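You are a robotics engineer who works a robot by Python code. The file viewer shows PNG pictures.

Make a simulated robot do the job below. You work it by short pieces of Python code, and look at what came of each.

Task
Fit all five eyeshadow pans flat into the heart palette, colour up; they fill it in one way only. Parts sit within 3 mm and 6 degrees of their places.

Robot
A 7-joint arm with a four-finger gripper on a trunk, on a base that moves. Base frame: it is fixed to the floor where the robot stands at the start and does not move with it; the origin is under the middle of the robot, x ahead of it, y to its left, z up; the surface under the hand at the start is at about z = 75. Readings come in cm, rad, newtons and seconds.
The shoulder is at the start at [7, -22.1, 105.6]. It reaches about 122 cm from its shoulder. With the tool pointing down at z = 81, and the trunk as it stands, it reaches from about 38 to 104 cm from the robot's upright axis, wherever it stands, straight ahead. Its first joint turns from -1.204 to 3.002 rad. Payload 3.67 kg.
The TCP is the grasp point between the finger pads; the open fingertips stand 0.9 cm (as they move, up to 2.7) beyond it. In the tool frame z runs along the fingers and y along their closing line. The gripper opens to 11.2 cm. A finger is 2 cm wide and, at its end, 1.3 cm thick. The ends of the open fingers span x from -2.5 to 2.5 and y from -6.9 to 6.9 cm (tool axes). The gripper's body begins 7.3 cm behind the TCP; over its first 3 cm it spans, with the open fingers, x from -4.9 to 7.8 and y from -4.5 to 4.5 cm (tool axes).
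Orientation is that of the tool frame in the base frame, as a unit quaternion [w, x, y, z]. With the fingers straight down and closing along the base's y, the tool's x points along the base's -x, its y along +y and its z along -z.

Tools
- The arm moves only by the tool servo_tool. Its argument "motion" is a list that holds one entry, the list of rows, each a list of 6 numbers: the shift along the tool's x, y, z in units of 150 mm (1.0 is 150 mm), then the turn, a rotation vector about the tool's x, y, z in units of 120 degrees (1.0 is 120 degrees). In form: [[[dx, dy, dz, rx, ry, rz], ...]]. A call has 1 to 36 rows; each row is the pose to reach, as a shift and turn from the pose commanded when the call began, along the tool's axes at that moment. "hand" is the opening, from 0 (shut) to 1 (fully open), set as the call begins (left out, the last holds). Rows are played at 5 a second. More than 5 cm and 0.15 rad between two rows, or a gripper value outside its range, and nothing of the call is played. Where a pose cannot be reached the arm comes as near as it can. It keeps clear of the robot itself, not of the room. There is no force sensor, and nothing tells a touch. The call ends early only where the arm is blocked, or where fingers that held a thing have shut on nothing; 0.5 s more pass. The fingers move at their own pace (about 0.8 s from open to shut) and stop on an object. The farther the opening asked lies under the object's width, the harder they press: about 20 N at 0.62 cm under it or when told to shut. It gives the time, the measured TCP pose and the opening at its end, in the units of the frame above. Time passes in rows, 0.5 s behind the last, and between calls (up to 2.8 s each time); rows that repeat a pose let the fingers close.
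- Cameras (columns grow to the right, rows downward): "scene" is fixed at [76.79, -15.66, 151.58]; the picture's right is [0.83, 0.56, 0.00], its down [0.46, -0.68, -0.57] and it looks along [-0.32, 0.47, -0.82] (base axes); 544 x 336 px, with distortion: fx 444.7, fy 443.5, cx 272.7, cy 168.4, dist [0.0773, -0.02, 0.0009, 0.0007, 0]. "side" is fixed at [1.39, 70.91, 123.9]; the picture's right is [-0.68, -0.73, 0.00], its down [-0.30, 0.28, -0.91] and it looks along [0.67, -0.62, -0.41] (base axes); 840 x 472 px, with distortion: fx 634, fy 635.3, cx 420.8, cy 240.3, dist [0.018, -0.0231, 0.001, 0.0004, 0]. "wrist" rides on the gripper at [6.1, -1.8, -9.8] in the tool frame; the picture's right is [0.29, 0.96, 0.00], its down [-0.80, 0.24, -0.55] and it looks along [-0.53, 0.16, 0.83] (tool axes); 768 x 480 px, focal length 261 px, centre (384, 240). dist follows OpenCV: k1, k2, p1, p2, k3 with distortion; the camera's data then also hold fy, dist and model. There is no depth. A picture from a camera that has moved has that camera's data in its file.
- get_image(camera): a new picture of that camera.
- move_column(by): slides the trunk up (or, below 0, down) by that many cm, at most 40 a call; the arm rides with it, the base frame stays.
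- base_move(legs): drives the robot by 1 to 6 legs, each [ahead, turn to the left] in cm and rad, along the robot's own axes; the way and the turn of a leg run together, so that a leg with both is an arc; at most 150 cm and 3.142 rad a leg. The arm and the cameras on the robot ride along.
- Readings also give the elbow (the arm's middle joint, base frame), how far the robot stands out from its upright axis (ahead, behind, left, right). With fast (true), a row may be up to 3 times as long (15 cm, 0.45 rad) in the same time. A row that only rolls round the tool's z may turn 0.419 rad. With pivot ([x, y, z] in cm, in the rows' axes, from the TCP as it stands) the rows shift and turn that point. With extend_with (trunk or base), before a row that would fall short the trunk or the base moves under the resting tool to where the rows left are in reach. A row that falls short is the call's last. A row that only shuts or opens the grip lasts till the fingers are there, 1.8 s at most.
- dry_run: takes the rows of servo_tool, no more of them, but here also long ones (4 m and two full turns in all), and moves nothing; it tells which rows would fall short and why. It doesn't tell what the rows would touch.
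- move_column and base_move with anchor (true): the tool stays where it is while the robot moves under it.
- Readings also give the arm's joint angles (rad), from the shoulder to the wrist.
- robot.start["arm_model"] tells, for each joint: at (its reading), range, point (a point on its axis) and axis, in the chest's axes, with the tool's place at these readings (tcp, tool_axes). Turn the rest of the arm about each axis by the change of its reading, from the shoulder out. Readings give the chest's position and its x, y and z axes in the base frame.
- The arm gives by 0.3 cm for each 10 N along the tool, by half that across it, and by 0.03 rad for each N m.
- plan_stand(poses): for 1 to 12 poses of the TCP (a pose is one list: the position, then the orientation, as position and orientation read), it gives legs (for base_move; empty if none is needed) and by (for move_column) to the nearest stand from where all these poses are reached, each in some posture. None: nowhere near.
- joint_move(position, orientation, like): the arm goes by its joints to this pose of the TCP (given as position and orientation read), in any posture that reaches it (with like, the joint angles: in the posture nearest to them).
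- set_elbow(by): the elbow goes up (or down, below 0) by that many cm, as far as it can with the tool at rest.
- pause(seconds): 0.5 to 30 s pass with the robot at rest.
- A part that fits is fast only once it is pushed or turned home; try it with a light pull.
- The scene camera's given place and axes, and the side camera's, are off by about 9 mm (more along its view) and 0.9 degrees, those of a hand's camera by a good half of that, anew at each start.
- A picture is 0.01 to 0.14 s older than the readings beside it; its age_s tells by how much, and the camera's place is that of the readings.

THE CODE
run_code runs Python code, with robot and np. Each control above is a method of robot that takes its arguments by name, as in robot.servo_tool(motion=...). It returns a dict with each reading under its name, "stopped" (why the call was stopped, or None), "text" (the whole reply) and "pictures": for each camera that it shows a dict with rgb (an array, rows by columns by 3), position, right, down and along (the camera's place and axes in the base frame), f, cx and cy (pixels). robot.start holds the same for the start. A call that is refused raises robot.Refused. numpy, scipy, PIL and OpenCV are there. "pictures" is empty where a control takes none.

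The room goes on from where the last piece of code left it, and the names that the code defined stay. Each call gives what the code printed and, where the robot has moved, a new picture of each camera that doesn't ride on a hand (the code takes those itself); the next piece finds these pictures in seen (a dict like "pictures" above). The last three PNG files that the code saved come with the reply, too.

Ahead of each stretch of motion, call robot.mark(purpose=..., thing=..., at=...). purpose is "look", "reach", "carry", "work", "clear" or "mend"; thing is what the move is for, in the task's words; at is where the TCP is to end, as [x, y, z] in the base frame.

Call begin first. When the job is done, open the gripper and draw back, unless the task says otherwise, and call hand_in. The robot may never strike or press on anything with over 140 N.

Request:
begin()

```text
The code runs in /workdir/runs/start0.
time_s: 0.0
position: [47.93, 24.73, 103.3]
orientation: [0.0, 0.001, 1.0, 0.001]
grip_width: 11.22
joint angles: [2.086, 0.084, 1.513, 1.873, 2.061, 1.415, -1.405]
elbow: [52.18, -23.05, 131.07]
trunk travel left (down, up): [-50.4, 33.6]
robot x, y, heading: [-0.04, 0.1, 0.003]
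stands out: [61.1, 28.0, 32.5, 30.6]
chest position: [0.13, -0.03, 105.68]
chest axes: [[1.0, 0.0, -0.0002], [0.0, 1.0, 0.0001], [0.0002, -0.0001, 1.0]]
at 0 s; pictures: scene, side
```

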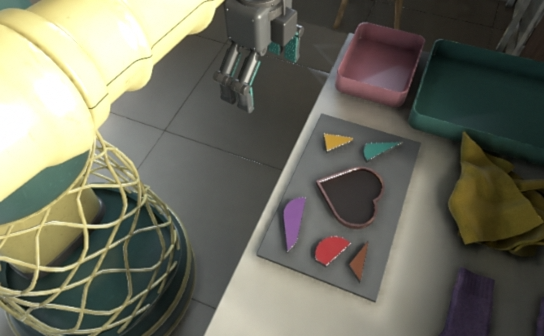

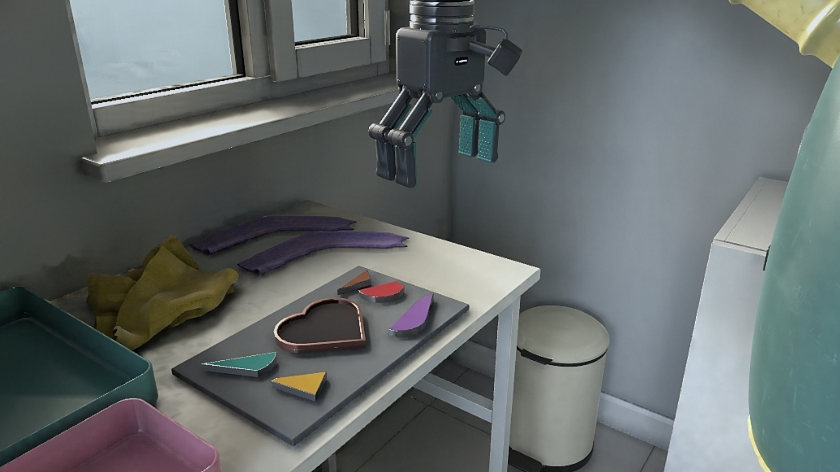

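```python
from PIL import Image
import cv2, json
print(robot.start.keys())
print(robot.start['arm_model'])
pics={}
for c in ['scene','side','wrist']:
    r=robot.get_image(camera=c)
    p=r['pictures'][c]; pics[c]=p
    print(c,{k:v for k,v in p.items() if k!='rgb'})
print(r['text'])
Image.fromarray(pics['wrist']['rgb']).resize((1536,960),Image.LANCZOS).save('w.png')
Image.fromarray(pics['scene']['rgb']).crop((240,100,440,310)).resize((1200,1260),Image.BICUBIC).save('sc.png')
Image.fromarray(pics['side']['rgb']).crop((160,250,480,450)).resize((1600,1000),Image.BICUBIC).save('si.png')
```

```text
dict_keys(['stopped', 'text', 'time_s', 'position', 'orientation', 'grip_width', 'joint angles', 'elbow', 'trunk travel left (down, up)', 'robot x, y, heading', 'stands out', 'chest position', 'chest axes', 'pictures', 'arm_model'])
{'at': [2.08637, 0.0843, 1.5139, 1.87326, 2.06211, 1.41616, -1.40551], 'range': [[-1.15192, 2.96706], [-0.40143, 2.56563], [-2.56563, 2.56563], [0.03491, 2.51327], [-2.86234, 2.86234], [-2.00713, 2.00713], [-3.00197, 3.00197]], 'point': [[6.98, -13.6, 0.01], [6.98, -22.14, 0.01], [20.5, -23.45, 7.68], [52.43, -22.87, 25.54], [53.08, -7.11, 24.88], [47.8, 24.7, 19.84], [47.81, 24.7, 14.34]], 'axis': [[0.0, -1.0, 0.0001], [0.4932, -0.0001, -0.8699], [0.8668, -0.0841, 0.4915], [-0.4882, 0.0568, 0.8709], [-0.1616, 0.9747, -0.1542], [-0.9865, -0.1637, -0.0007], [0.0007, -0.0001, -1.0]], 'slides': [False, False, False, False, False, False, False], 'tcp': [47.82, 24.7, -2.31], 'tool_axes': [[-1.0, 0.0008, -0.0007], [0.0008, 1.0, -0.0001], [0.0007, -0.0001, -1.0]]}
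scene {'position': array([ 76.79, -15.66, 151.58]), 'right': array([0.8291, 0.5592, 0.    ]), 'down': array([ 0.4585, -0.6799, -0.5723]), 'along': array([-0.32  ,  0.4745, -0.82  ]), 'f': 444.7, 'cx': 272.7, 'cy': 168.4, 'fy': 443.5, 'dist': array([ 0.0773, -0.02  ,  0.0009,  0.0007,  0.    ]), 'model': 'radial', 'age_s': 0.052}
side {'position': array([  1.39,  70.91, 123.9 ]), 'right': array([-0.6804, -0.7329,  0.    ]), 'down': array([-0.3033,  0.2815, -0.9104]), 'along': array([ 0.6672, -0.6194, -0.4138]), 'f': 634.0, 'cx': 420.8, 'cy': 240.3, 'fy': 635.3, 'dist': array([ 0.018 , -0.0231,  0.001 ,  0.0004,  0.    ]), 'model': 'radial', 'age_s': 0.091}
wrist {'position': array([ 41.89,  22.86, 113.  ]), 'right': array([-2.884e-01,  9.575e-01,  3.000e-04]), 'down': array([0.7964, 0.2397, 0.5553]), 'along': array([ 0.5317,  0.1605, -0.8317]), 'f': 261.2, 'cx': 384.0, 'cy': 240.0, 'age_s': 0.042}
taken
at 0 s; pictures: w.png, sc.png, si.png
```

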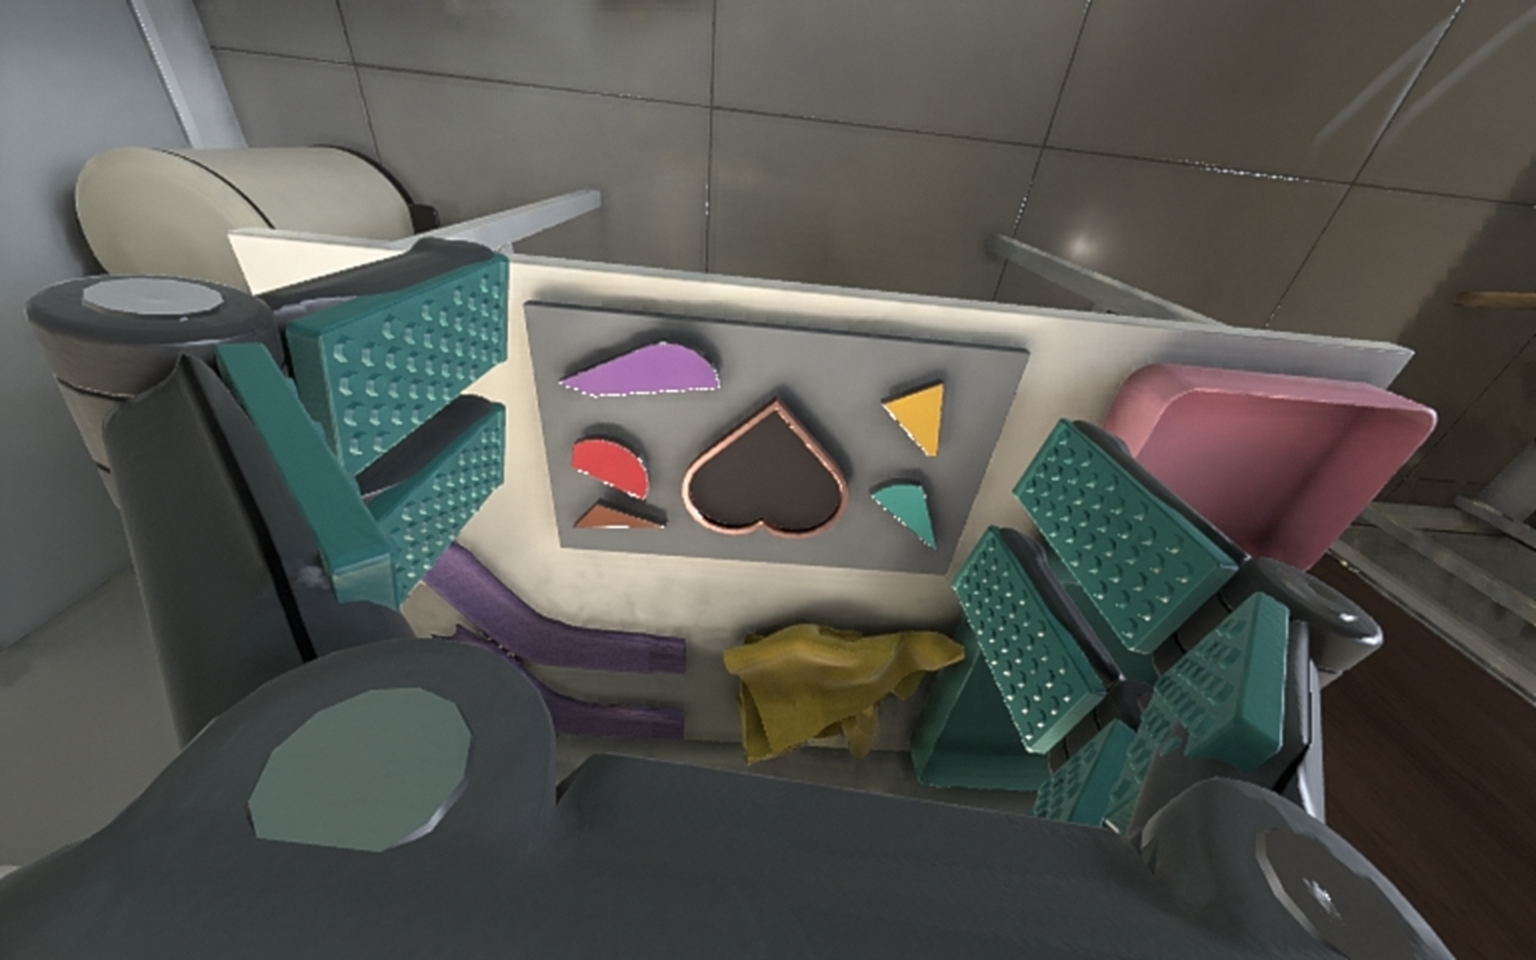

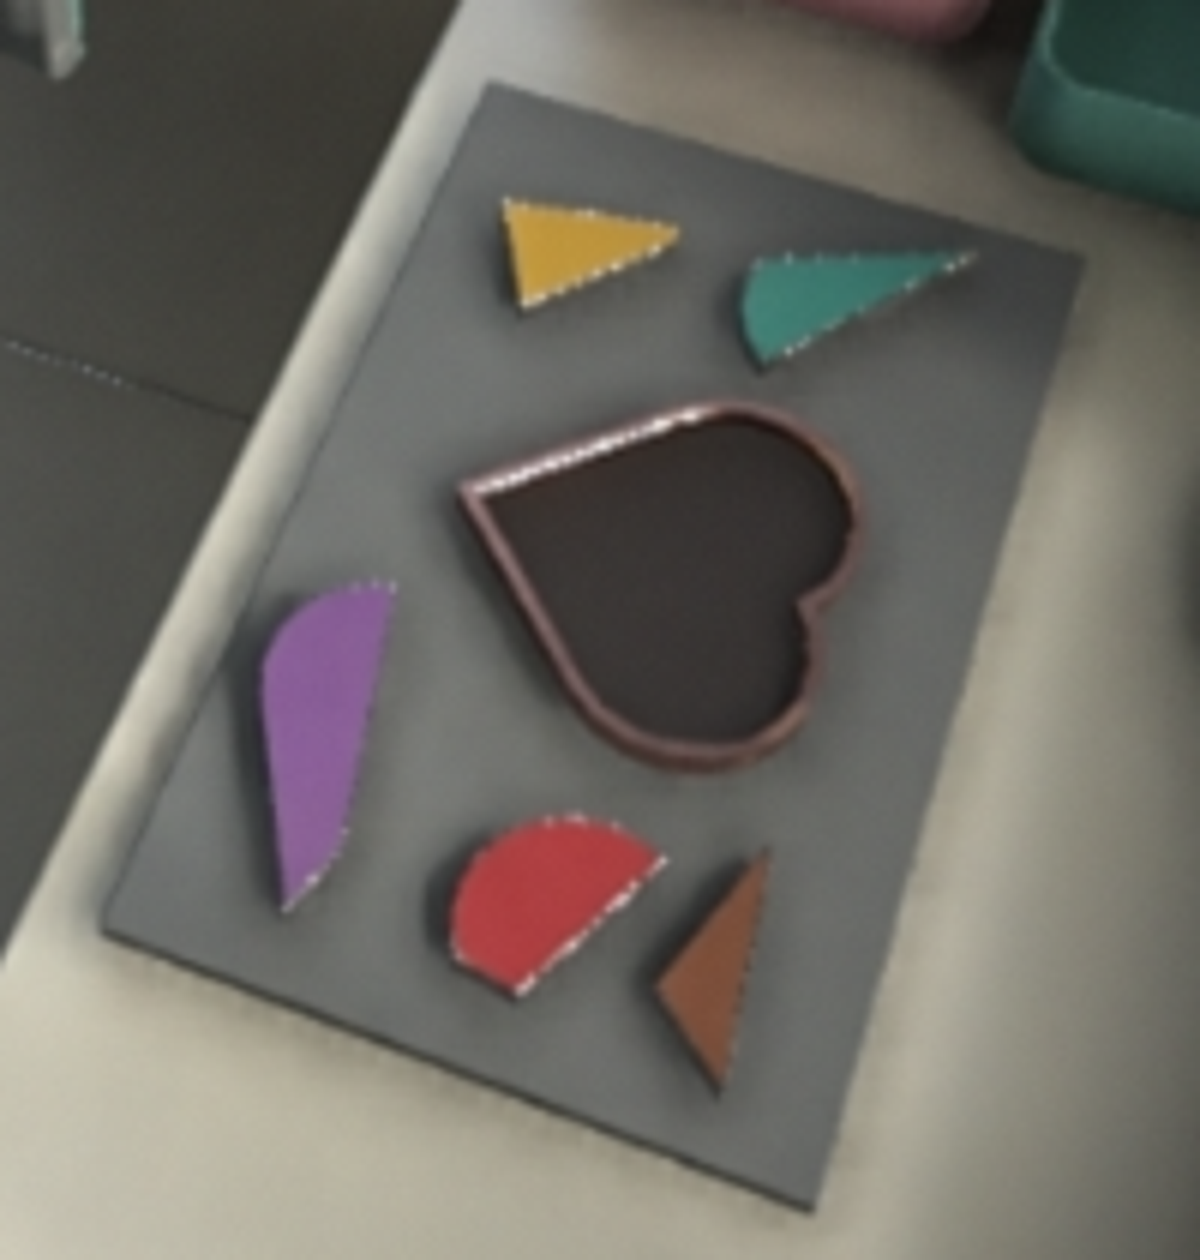

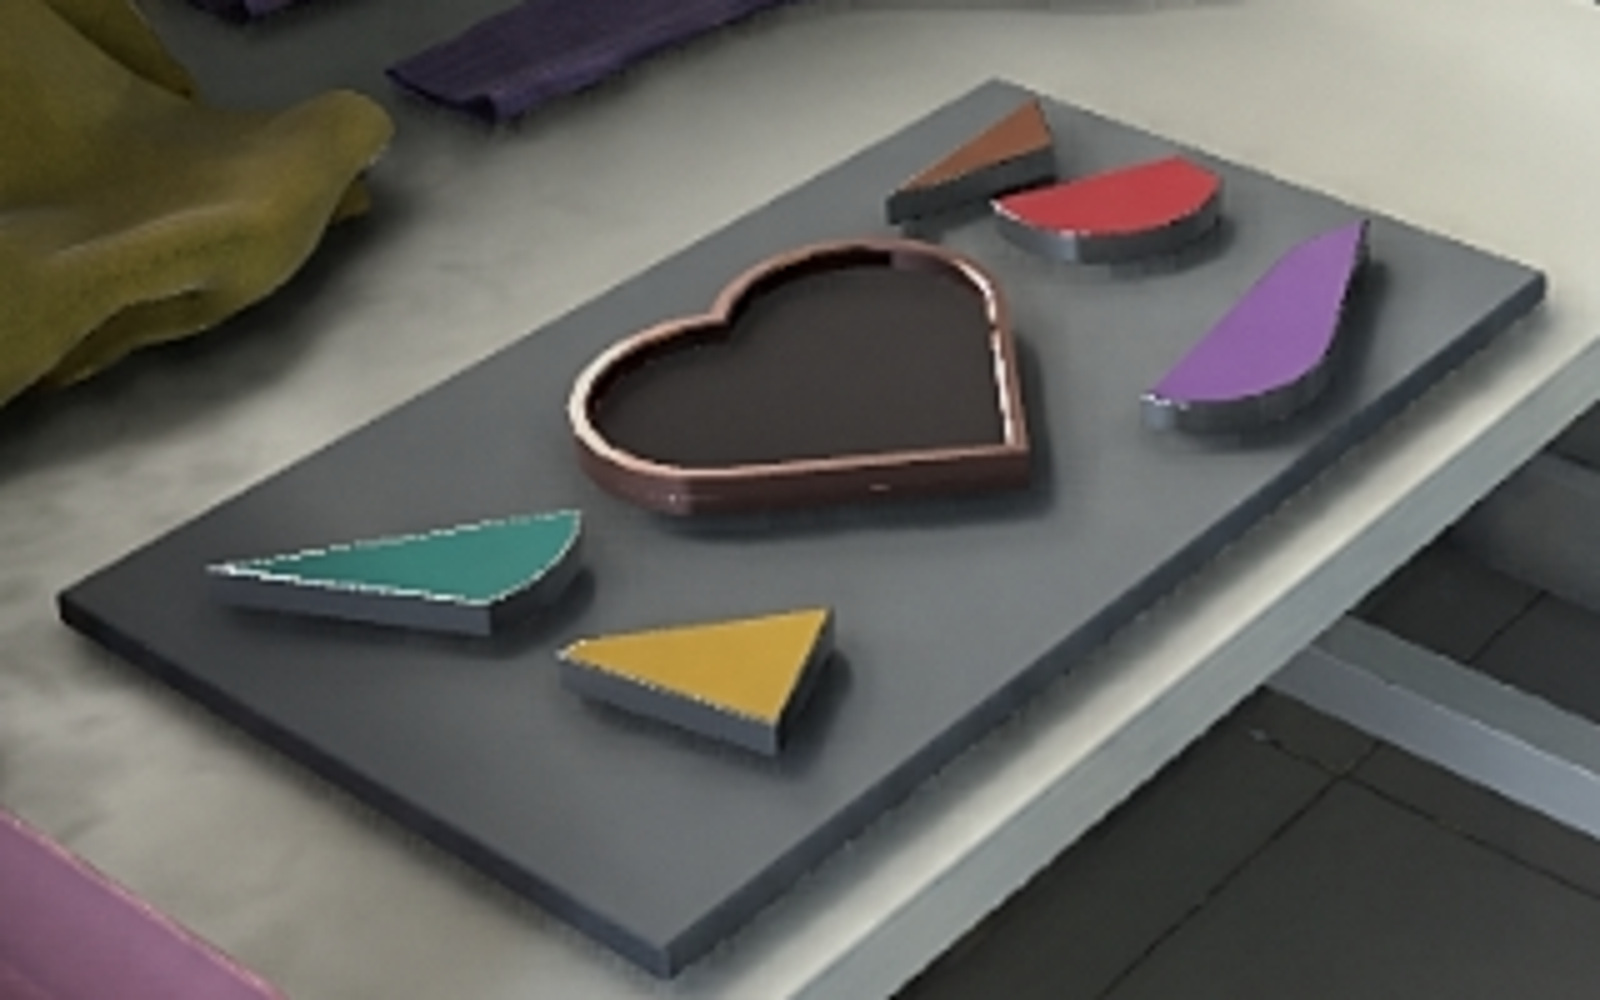

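```python
from scipy.spatial.transform import Rotation as Rot
from scipy.optimize import least_squares
def grab(c,n=6):
    ps=[robot.get_image(camera=c) for i in range(n)]
    p=dict(ps[-1]['pictures'][c]); p['rgb']=np.mean([q['pictures'][c]['rgb'].astype(float) for q in ps],0).round().astype(np.uint8)
    p['sd']=np.std([q['pictures'][c]['rgb'].astype(float) for q in ps],0).mean()
    return p
P0={c:grab(c) for c in ['scene','side','wrist']}
print([P0[c]['sd'] for c in P0], robot.get_image(camera='side').keys())
def zoom(p,box,s,fn,grid=10,pts=None,polys=None):
    from PIL import ImageDraw
    im=Image.fromarray(p['rgb'] if isinstance(p,dict) else p).crop(box); im=im.resize((im.width*s,im.height*s),Image.BICUBIC)
    d=ImageDraw.Draw(im)
    T=lambda u,v:((u-box[0]+.5)*s,(v-box[1]+.5)*s)
    if grid:
        for x in range(-(-box[0]//grid)*grid,box[2],grid):
            X=T(x,0)[0]; d.line([X,0,X,8],fill='yellow'); d.text((X+2,8),str(x),fill='yellow')
        for y in range(-(-box[1]//grid)*grid,box[3],grid):
            Y=T(0,y)[1]; d.line([0,Y,8,Y],fill='yellow'); d.text((10,Y-5),str(y),fill='yellow')
    if pts is not None:
        for u,v in pts:
            X,Y=T(u,v); d.ellipse([X-2,Y-2,X+2,Y+2],outline='cyan')
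    if polys is not None:
        for pl in polys:
            q=[T(u,v) for u,v in pl]; d.line(q+[q[0]],fill='lime',width=1)
    im.save(fn)
zoom(P0['wrist'],(255,140,525,300),6,'w.png')
```

```text
[np.float64(0.6540717660225729), np.float64(0.6628128771913063), np.float64(2.7410548448234513)] dict_keys(['stopped', 'text', 'taken', 'pictures'])
at 0 s; pictures: w.png
```

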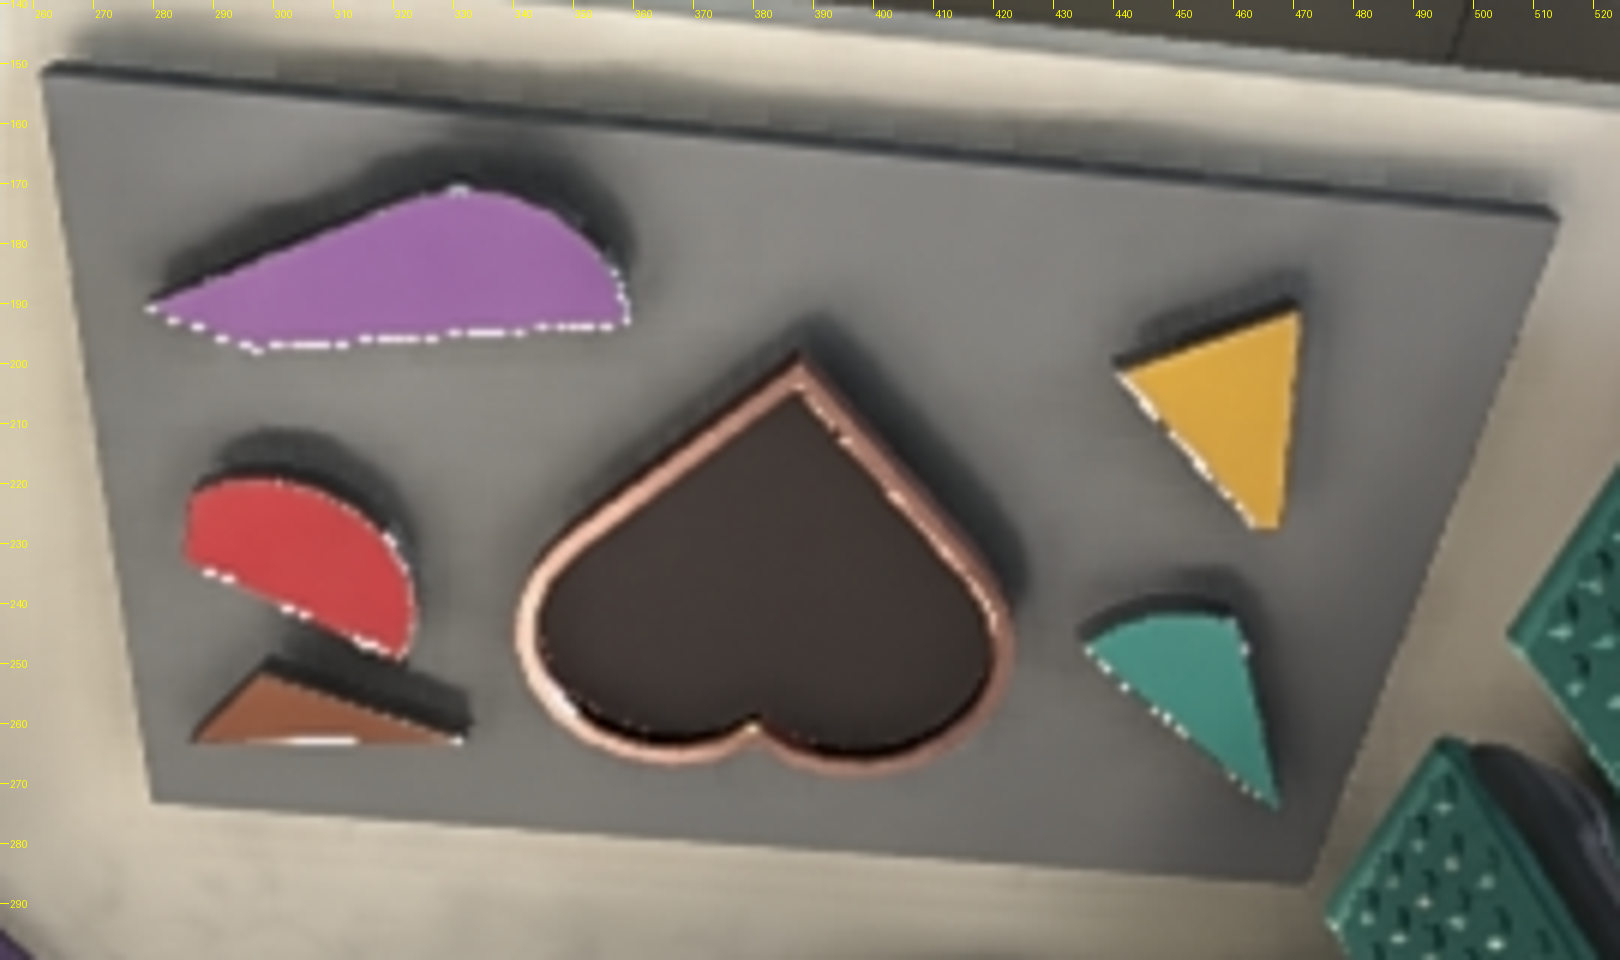

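```python
zoom(P0['scene'],(250,105,430,310),7,'sc.png')
zoom(P0['side'],(165,255,475,450),6,'si.png')
```

```text
at 0 s; pictures: sc.png, si.png
```

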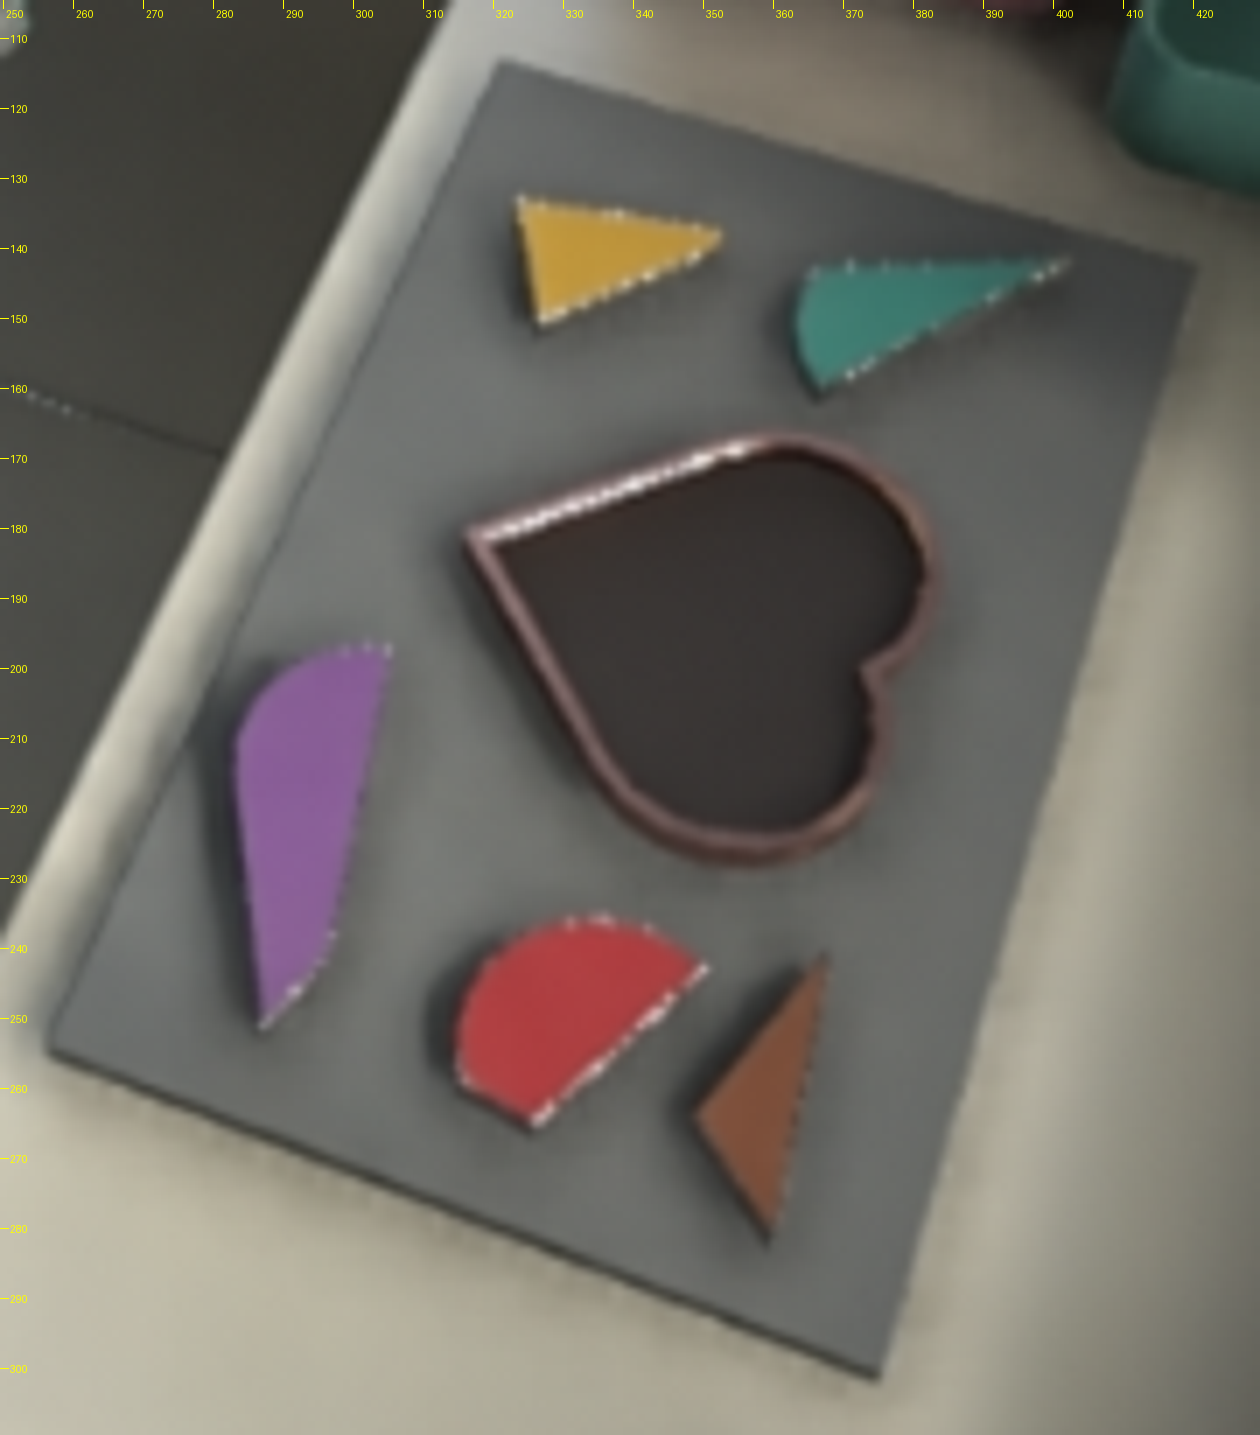

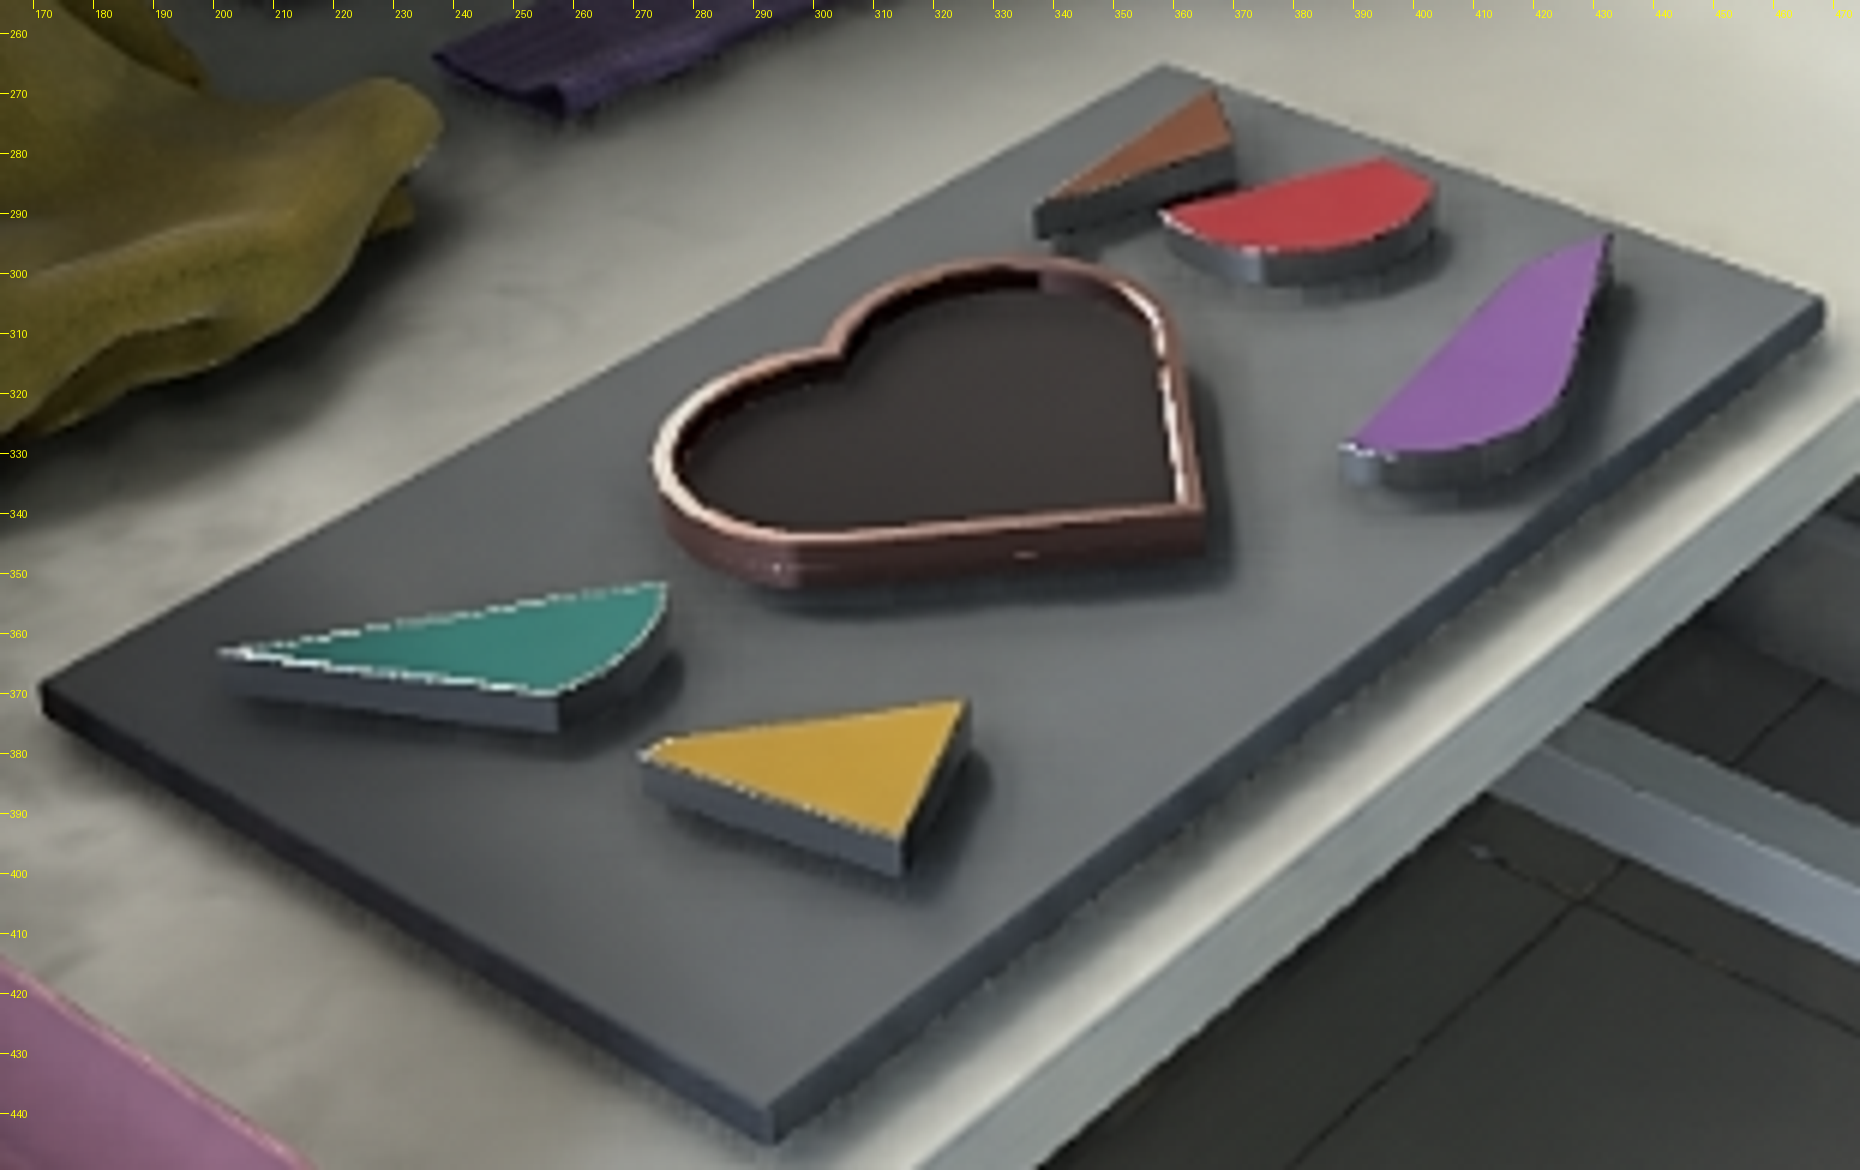

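```python
def Z(box,s,pts): return {k:np.array([box[0]+v[0]/s-.5,box[1]+v[1]/s-.5]) for k,v in pts.items()}
obs={'wrist':Z((255,140),6,dict(mA=(43,75),mB=(1560,220),mC=(1309,886),mD=(151,801),p0=(146,308),p1=(256,351),p2=(630,324),r0=(402,660),r1=(184,558),r2=(191,493),b0=(469,742),b1=(265,671),b2=(191,743),y0=(1117,373),y1=(1300,311),y2=(1280,528),y3=(1254,528),t0=(1085,648),t1=(1237,619),t2=(1279,810),h0=(801,360))),
'scene':Z((250,105),7,dict(mA=(47,1043),mB=(501,58),mC=(1197,266),mD=(880,1374),p0=(263,1030),p1=(330,955),p2=(392,647),r0=(709,968),r1=(536,1128),r2=(461,1081),b0=(828,953),b1=(695,1113),b2=(769,1243),y0=(541,324),y1=(519,198),y2=(722,231),y3=(720,245),t0=(820,390),t1=(811,269),t2=(1072,260),h0=(467,531))),
'side':Z((165,255),6,dict(mA=(1824,300),mB=(772,1108),mC=(40,684),mD=(1164,64),p0=(1612,233),p1=(1526,266),p2=(1340,447),r0=(1160,210),r1=(1386,156),r2=(1436,182),b0=(1035,206),b1=(1233,141),b2=(1213,89),y0=(968,699),y1=(902,839),y2=(640,755),y3=(668,739),t0=(667,582),t1=(556,694),t2=(218,652),h0=(1203,510)))}
def camR(p):
    R=np.array([p['right'],p['down'],p['along']]).T
    u,_,vt=np.linalg.svd(R); return u@vt
def corr(p,d):
    q=dict(p); R=camR(p); q['position']=p['position']+R@np.array(d[:3]); R=R@Rot.from_rotvec(d[3:6]).as_matrix()
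    q['right'],q['down'],q['along']=R.T; return q
def proj(p,X):
    X=np.atleast_2d(X); c=(X-p['position'])@camR(p); x=c[:,0]/c[:,2]; y=c[:,1]/c[:,2]
    if 'dist' in p:
        k1,k2,p1,p2,k3=p['dist']; r2=x*x+y*y; g=1+k1*r2+k2*r2**2+k3*r2**3
        x,y=x*g+2*p1*x*y+p2*(r2+2*x*x), y*g+p1*(r2+2*y*y)+2*p2*x*y
    return np.c_[p['f']*x+p['cx'],p.get('fy',p['f'])*y+p['cy']]
def ray(p,uv):
    uv=np.atleast_2d(uv).astype(float)
    K=np.array([[p['f'],0,p['cx']],[0,p.get('fy',p['f']),p['cy']],[0,0,1]])
    n=cv2.undistortPoints(uv[:,None],K,np.array(p.get('dist',np.zeros(5)),float))[:,0]
    return np.c_[n,np.ones(len(n))]@camR(p).T
def back(p,uv,z):
    d=ray(p,uv); return p['position']+d*((z-p['position'][2])/d[:,2])[:,None]
names=list(obs['wrist']); cams=['wrist','scene','side']
def zi(n): return 0 if n[0]=='m' else 2 if n[0]=='h' else 1
x0=np.r_[np.zeros(18),76,77,77,np.concatenate([back(P0['wrist'],obs['wrist'][n],77)[0,:2] for n in names])]
def res(x):
    X=np.c_[x[21:].reshape(-1,2),[x[18+zi(n)] for n in names]]; o=[]
    for i,c in enumerate(cams):
        d=x[6*i:6*i+6]; k=.55 if c=='wrist' else 1
        o+= [(proj(corr(P0[c],d),X)-np.array([obs[c][n] for n in names])).ravel()/.4, d[:3]/(.52*k), d[3:]/(np.radians(.52)*k)]
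    return np.concatenate(o)
s=least_squares(res,x0,loss='soft_l1'); x=s.x
np.set_printoptions(precision=3,suppress=True,linewidth=160)
print(x[:18].reshape(3,6),x[18:21],np.sqrt(np.mean(s.fun**2)))
C=np.linalg.inv(s.jac.T@s.jac); print(np.sqrt(np.diag(C))[18:25])
X0={n:np.r_[x[21+2*i:23+2*i],x[18+zi(n)]] for i,n in enumerate(names)}
for n in names: print(n,X0[n])
Pc={c:corr(P0[c],x[6*i:6*i+6]) for i,c in enumerate(cams)}
for n,uv in dict(y1=(902,877),t1=(556,732),h0=(1205,553),mB=(772,1145)).items():
    uv=Z((165,255),6,{0:uv})[0]
    print(n,least_squares(lambda h:proj(Pc['side'],X0[n]-[0,0,h[0]])[0]-uv,[1]).x)
def ortho(p,z,xr,yr,s):
    # picture: right = -y, up = +x
    xs=xr[1]-(np.arange(int((xr[1]-xr[0])*s))+.5)/s; ys=yr[1]-(np.arange(int((yr[1]-yr[0])*s))+.5)/s
    Y,X=np.meshgrid(ys,xs); uv=proj(p,np.c_[X.ravel(),Y.ravel(),np.full(X.size,z)]).astype(np.float32)
    return cv2.remap(p['rgb'],uv[:,0].reshape(X.shape),uv[:,1].reshape(X.shape),cv2.INTER_CUBIC)
for c in cams: Image.fromarray(ortho(Pc[c],x[19],(48,78),(8,52),30)).save(c+'_o.png')
```

```text
[[-0.212  0.137  0.092  0.005 -0.001 -0.   ]
 [ 0.033 -0.268  0.4   -0.02  -0.     0.007]
 [ 0.308  0.03  -0.64   0.003  0.003 -0.004]] [76.423 77.455 77.685] 0.6886632434019292
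[0.463 0.452 0.454 0.335 0.357 0.328 0.408]
mA [56.229  9.377 76.423]
mB [49.217 44.471 76.423]
mC [70.574 48.777 76.423]
mD [77.643 13.503 76.423]
p0 [60.842 12.335 77.455]
p1 [61.17  15.017 77.455]
p2 [57.837 23.721 77.455]
r0 [69.44  20.001 77.455]
r1 [67.826 13.852 77.455]
r2 [65.74  13.88  77.455]
b0 [71.764 22.207 77.455]
b1 [70.971 16.38  77.455]
b2 [74.047 14.59  77.455]
y0 [55.677 35.55  77.455]
y1 [52.842 39.127 77.455]
y2 [58.54  41.46  77.455]
y3 [58.697 40.79  77.455]
t0 [63.532 37.907 77.455]
t1 [61.479 41.657 77.455]
t2 [67.569 46.057 77.455]
h0 [57.587 27.936 77.685]
y1 [0.904]
t1 [0.897]
h0 [1.088]
mB [0.839]
at 0 s; pictures: wrist_o.png, scene_o.png, side_o.png
```

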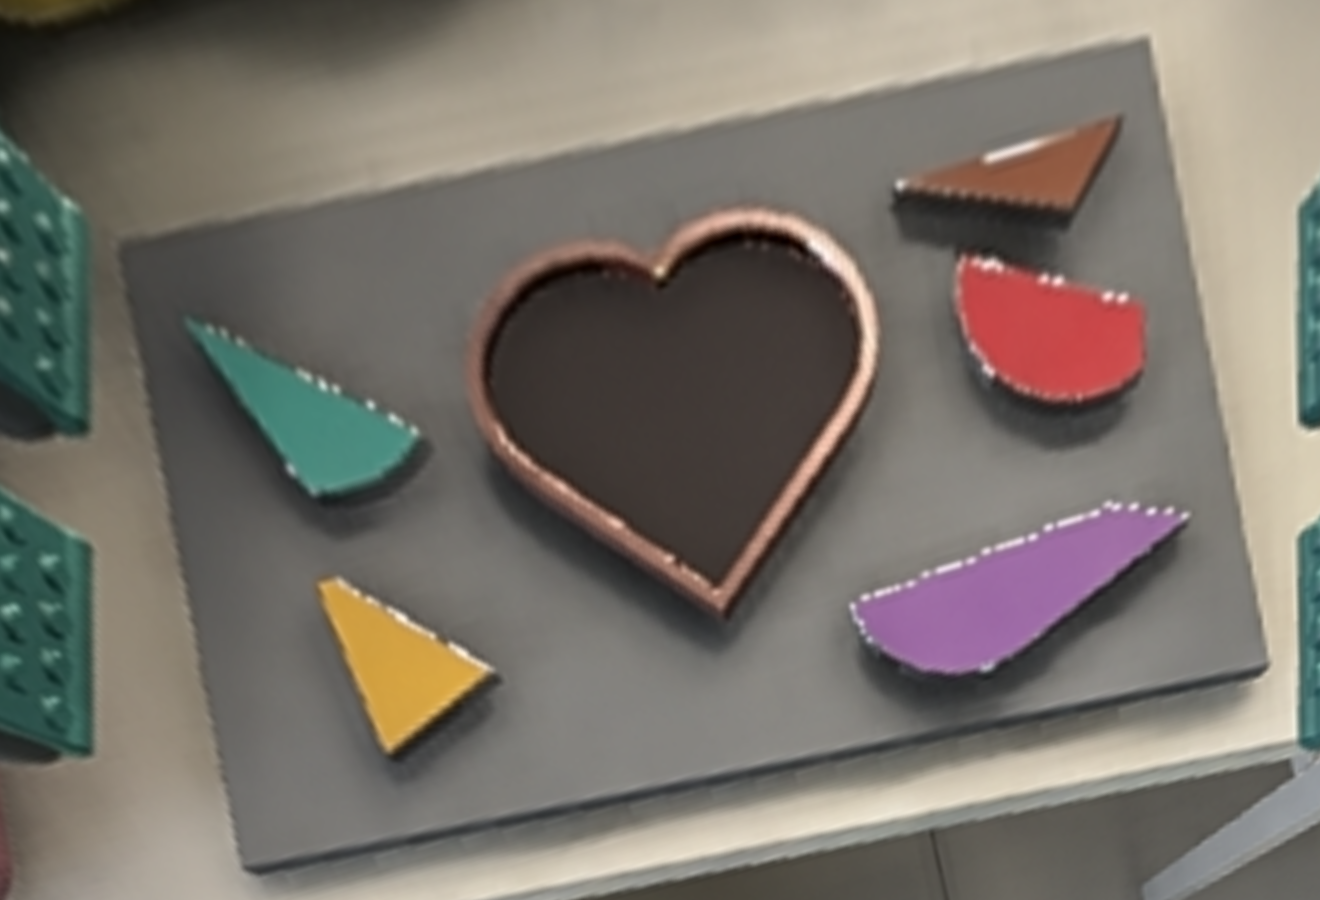

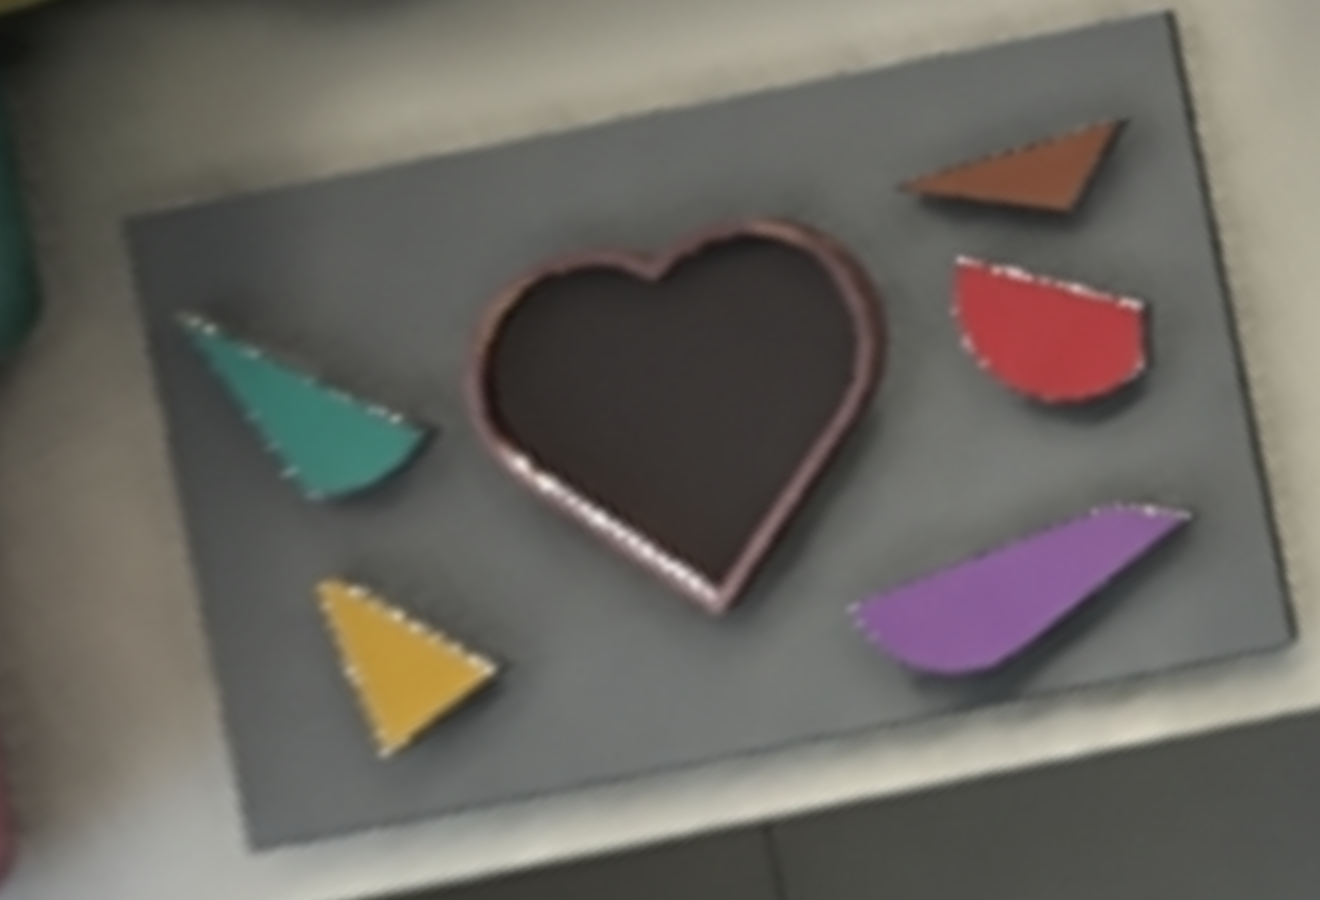

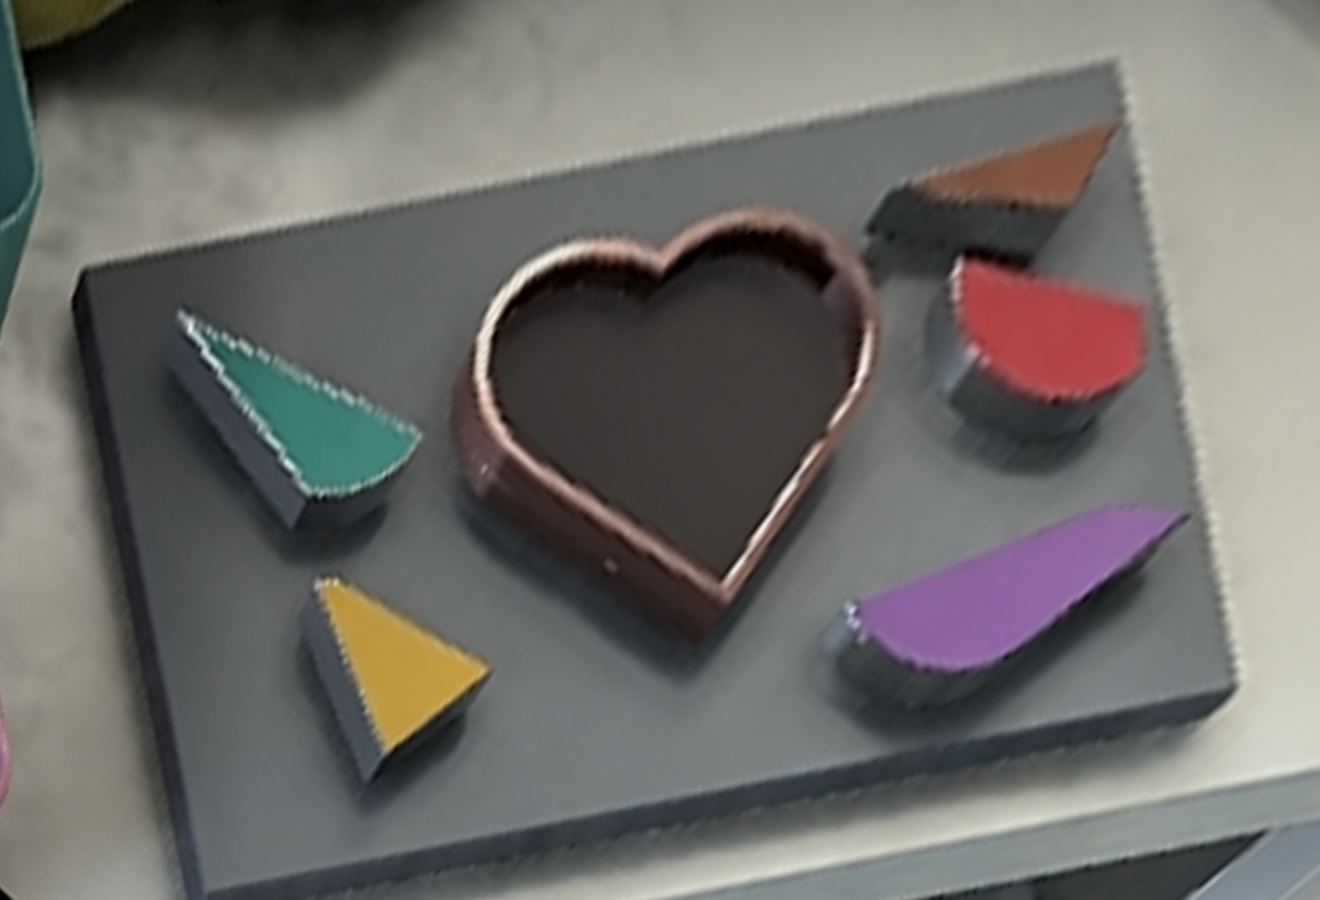

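```python
zoom(P0['side'],(355,20,535,200),7,'si.png')
zoom(P0['wrist'],(90,100,290,320),6,'w1.png')
zoom(P0['wrist'],(460,190,680,420),6,'w2.png')
```

```text
at 0 s; pictures: si.png, w1.png, w2.png
```

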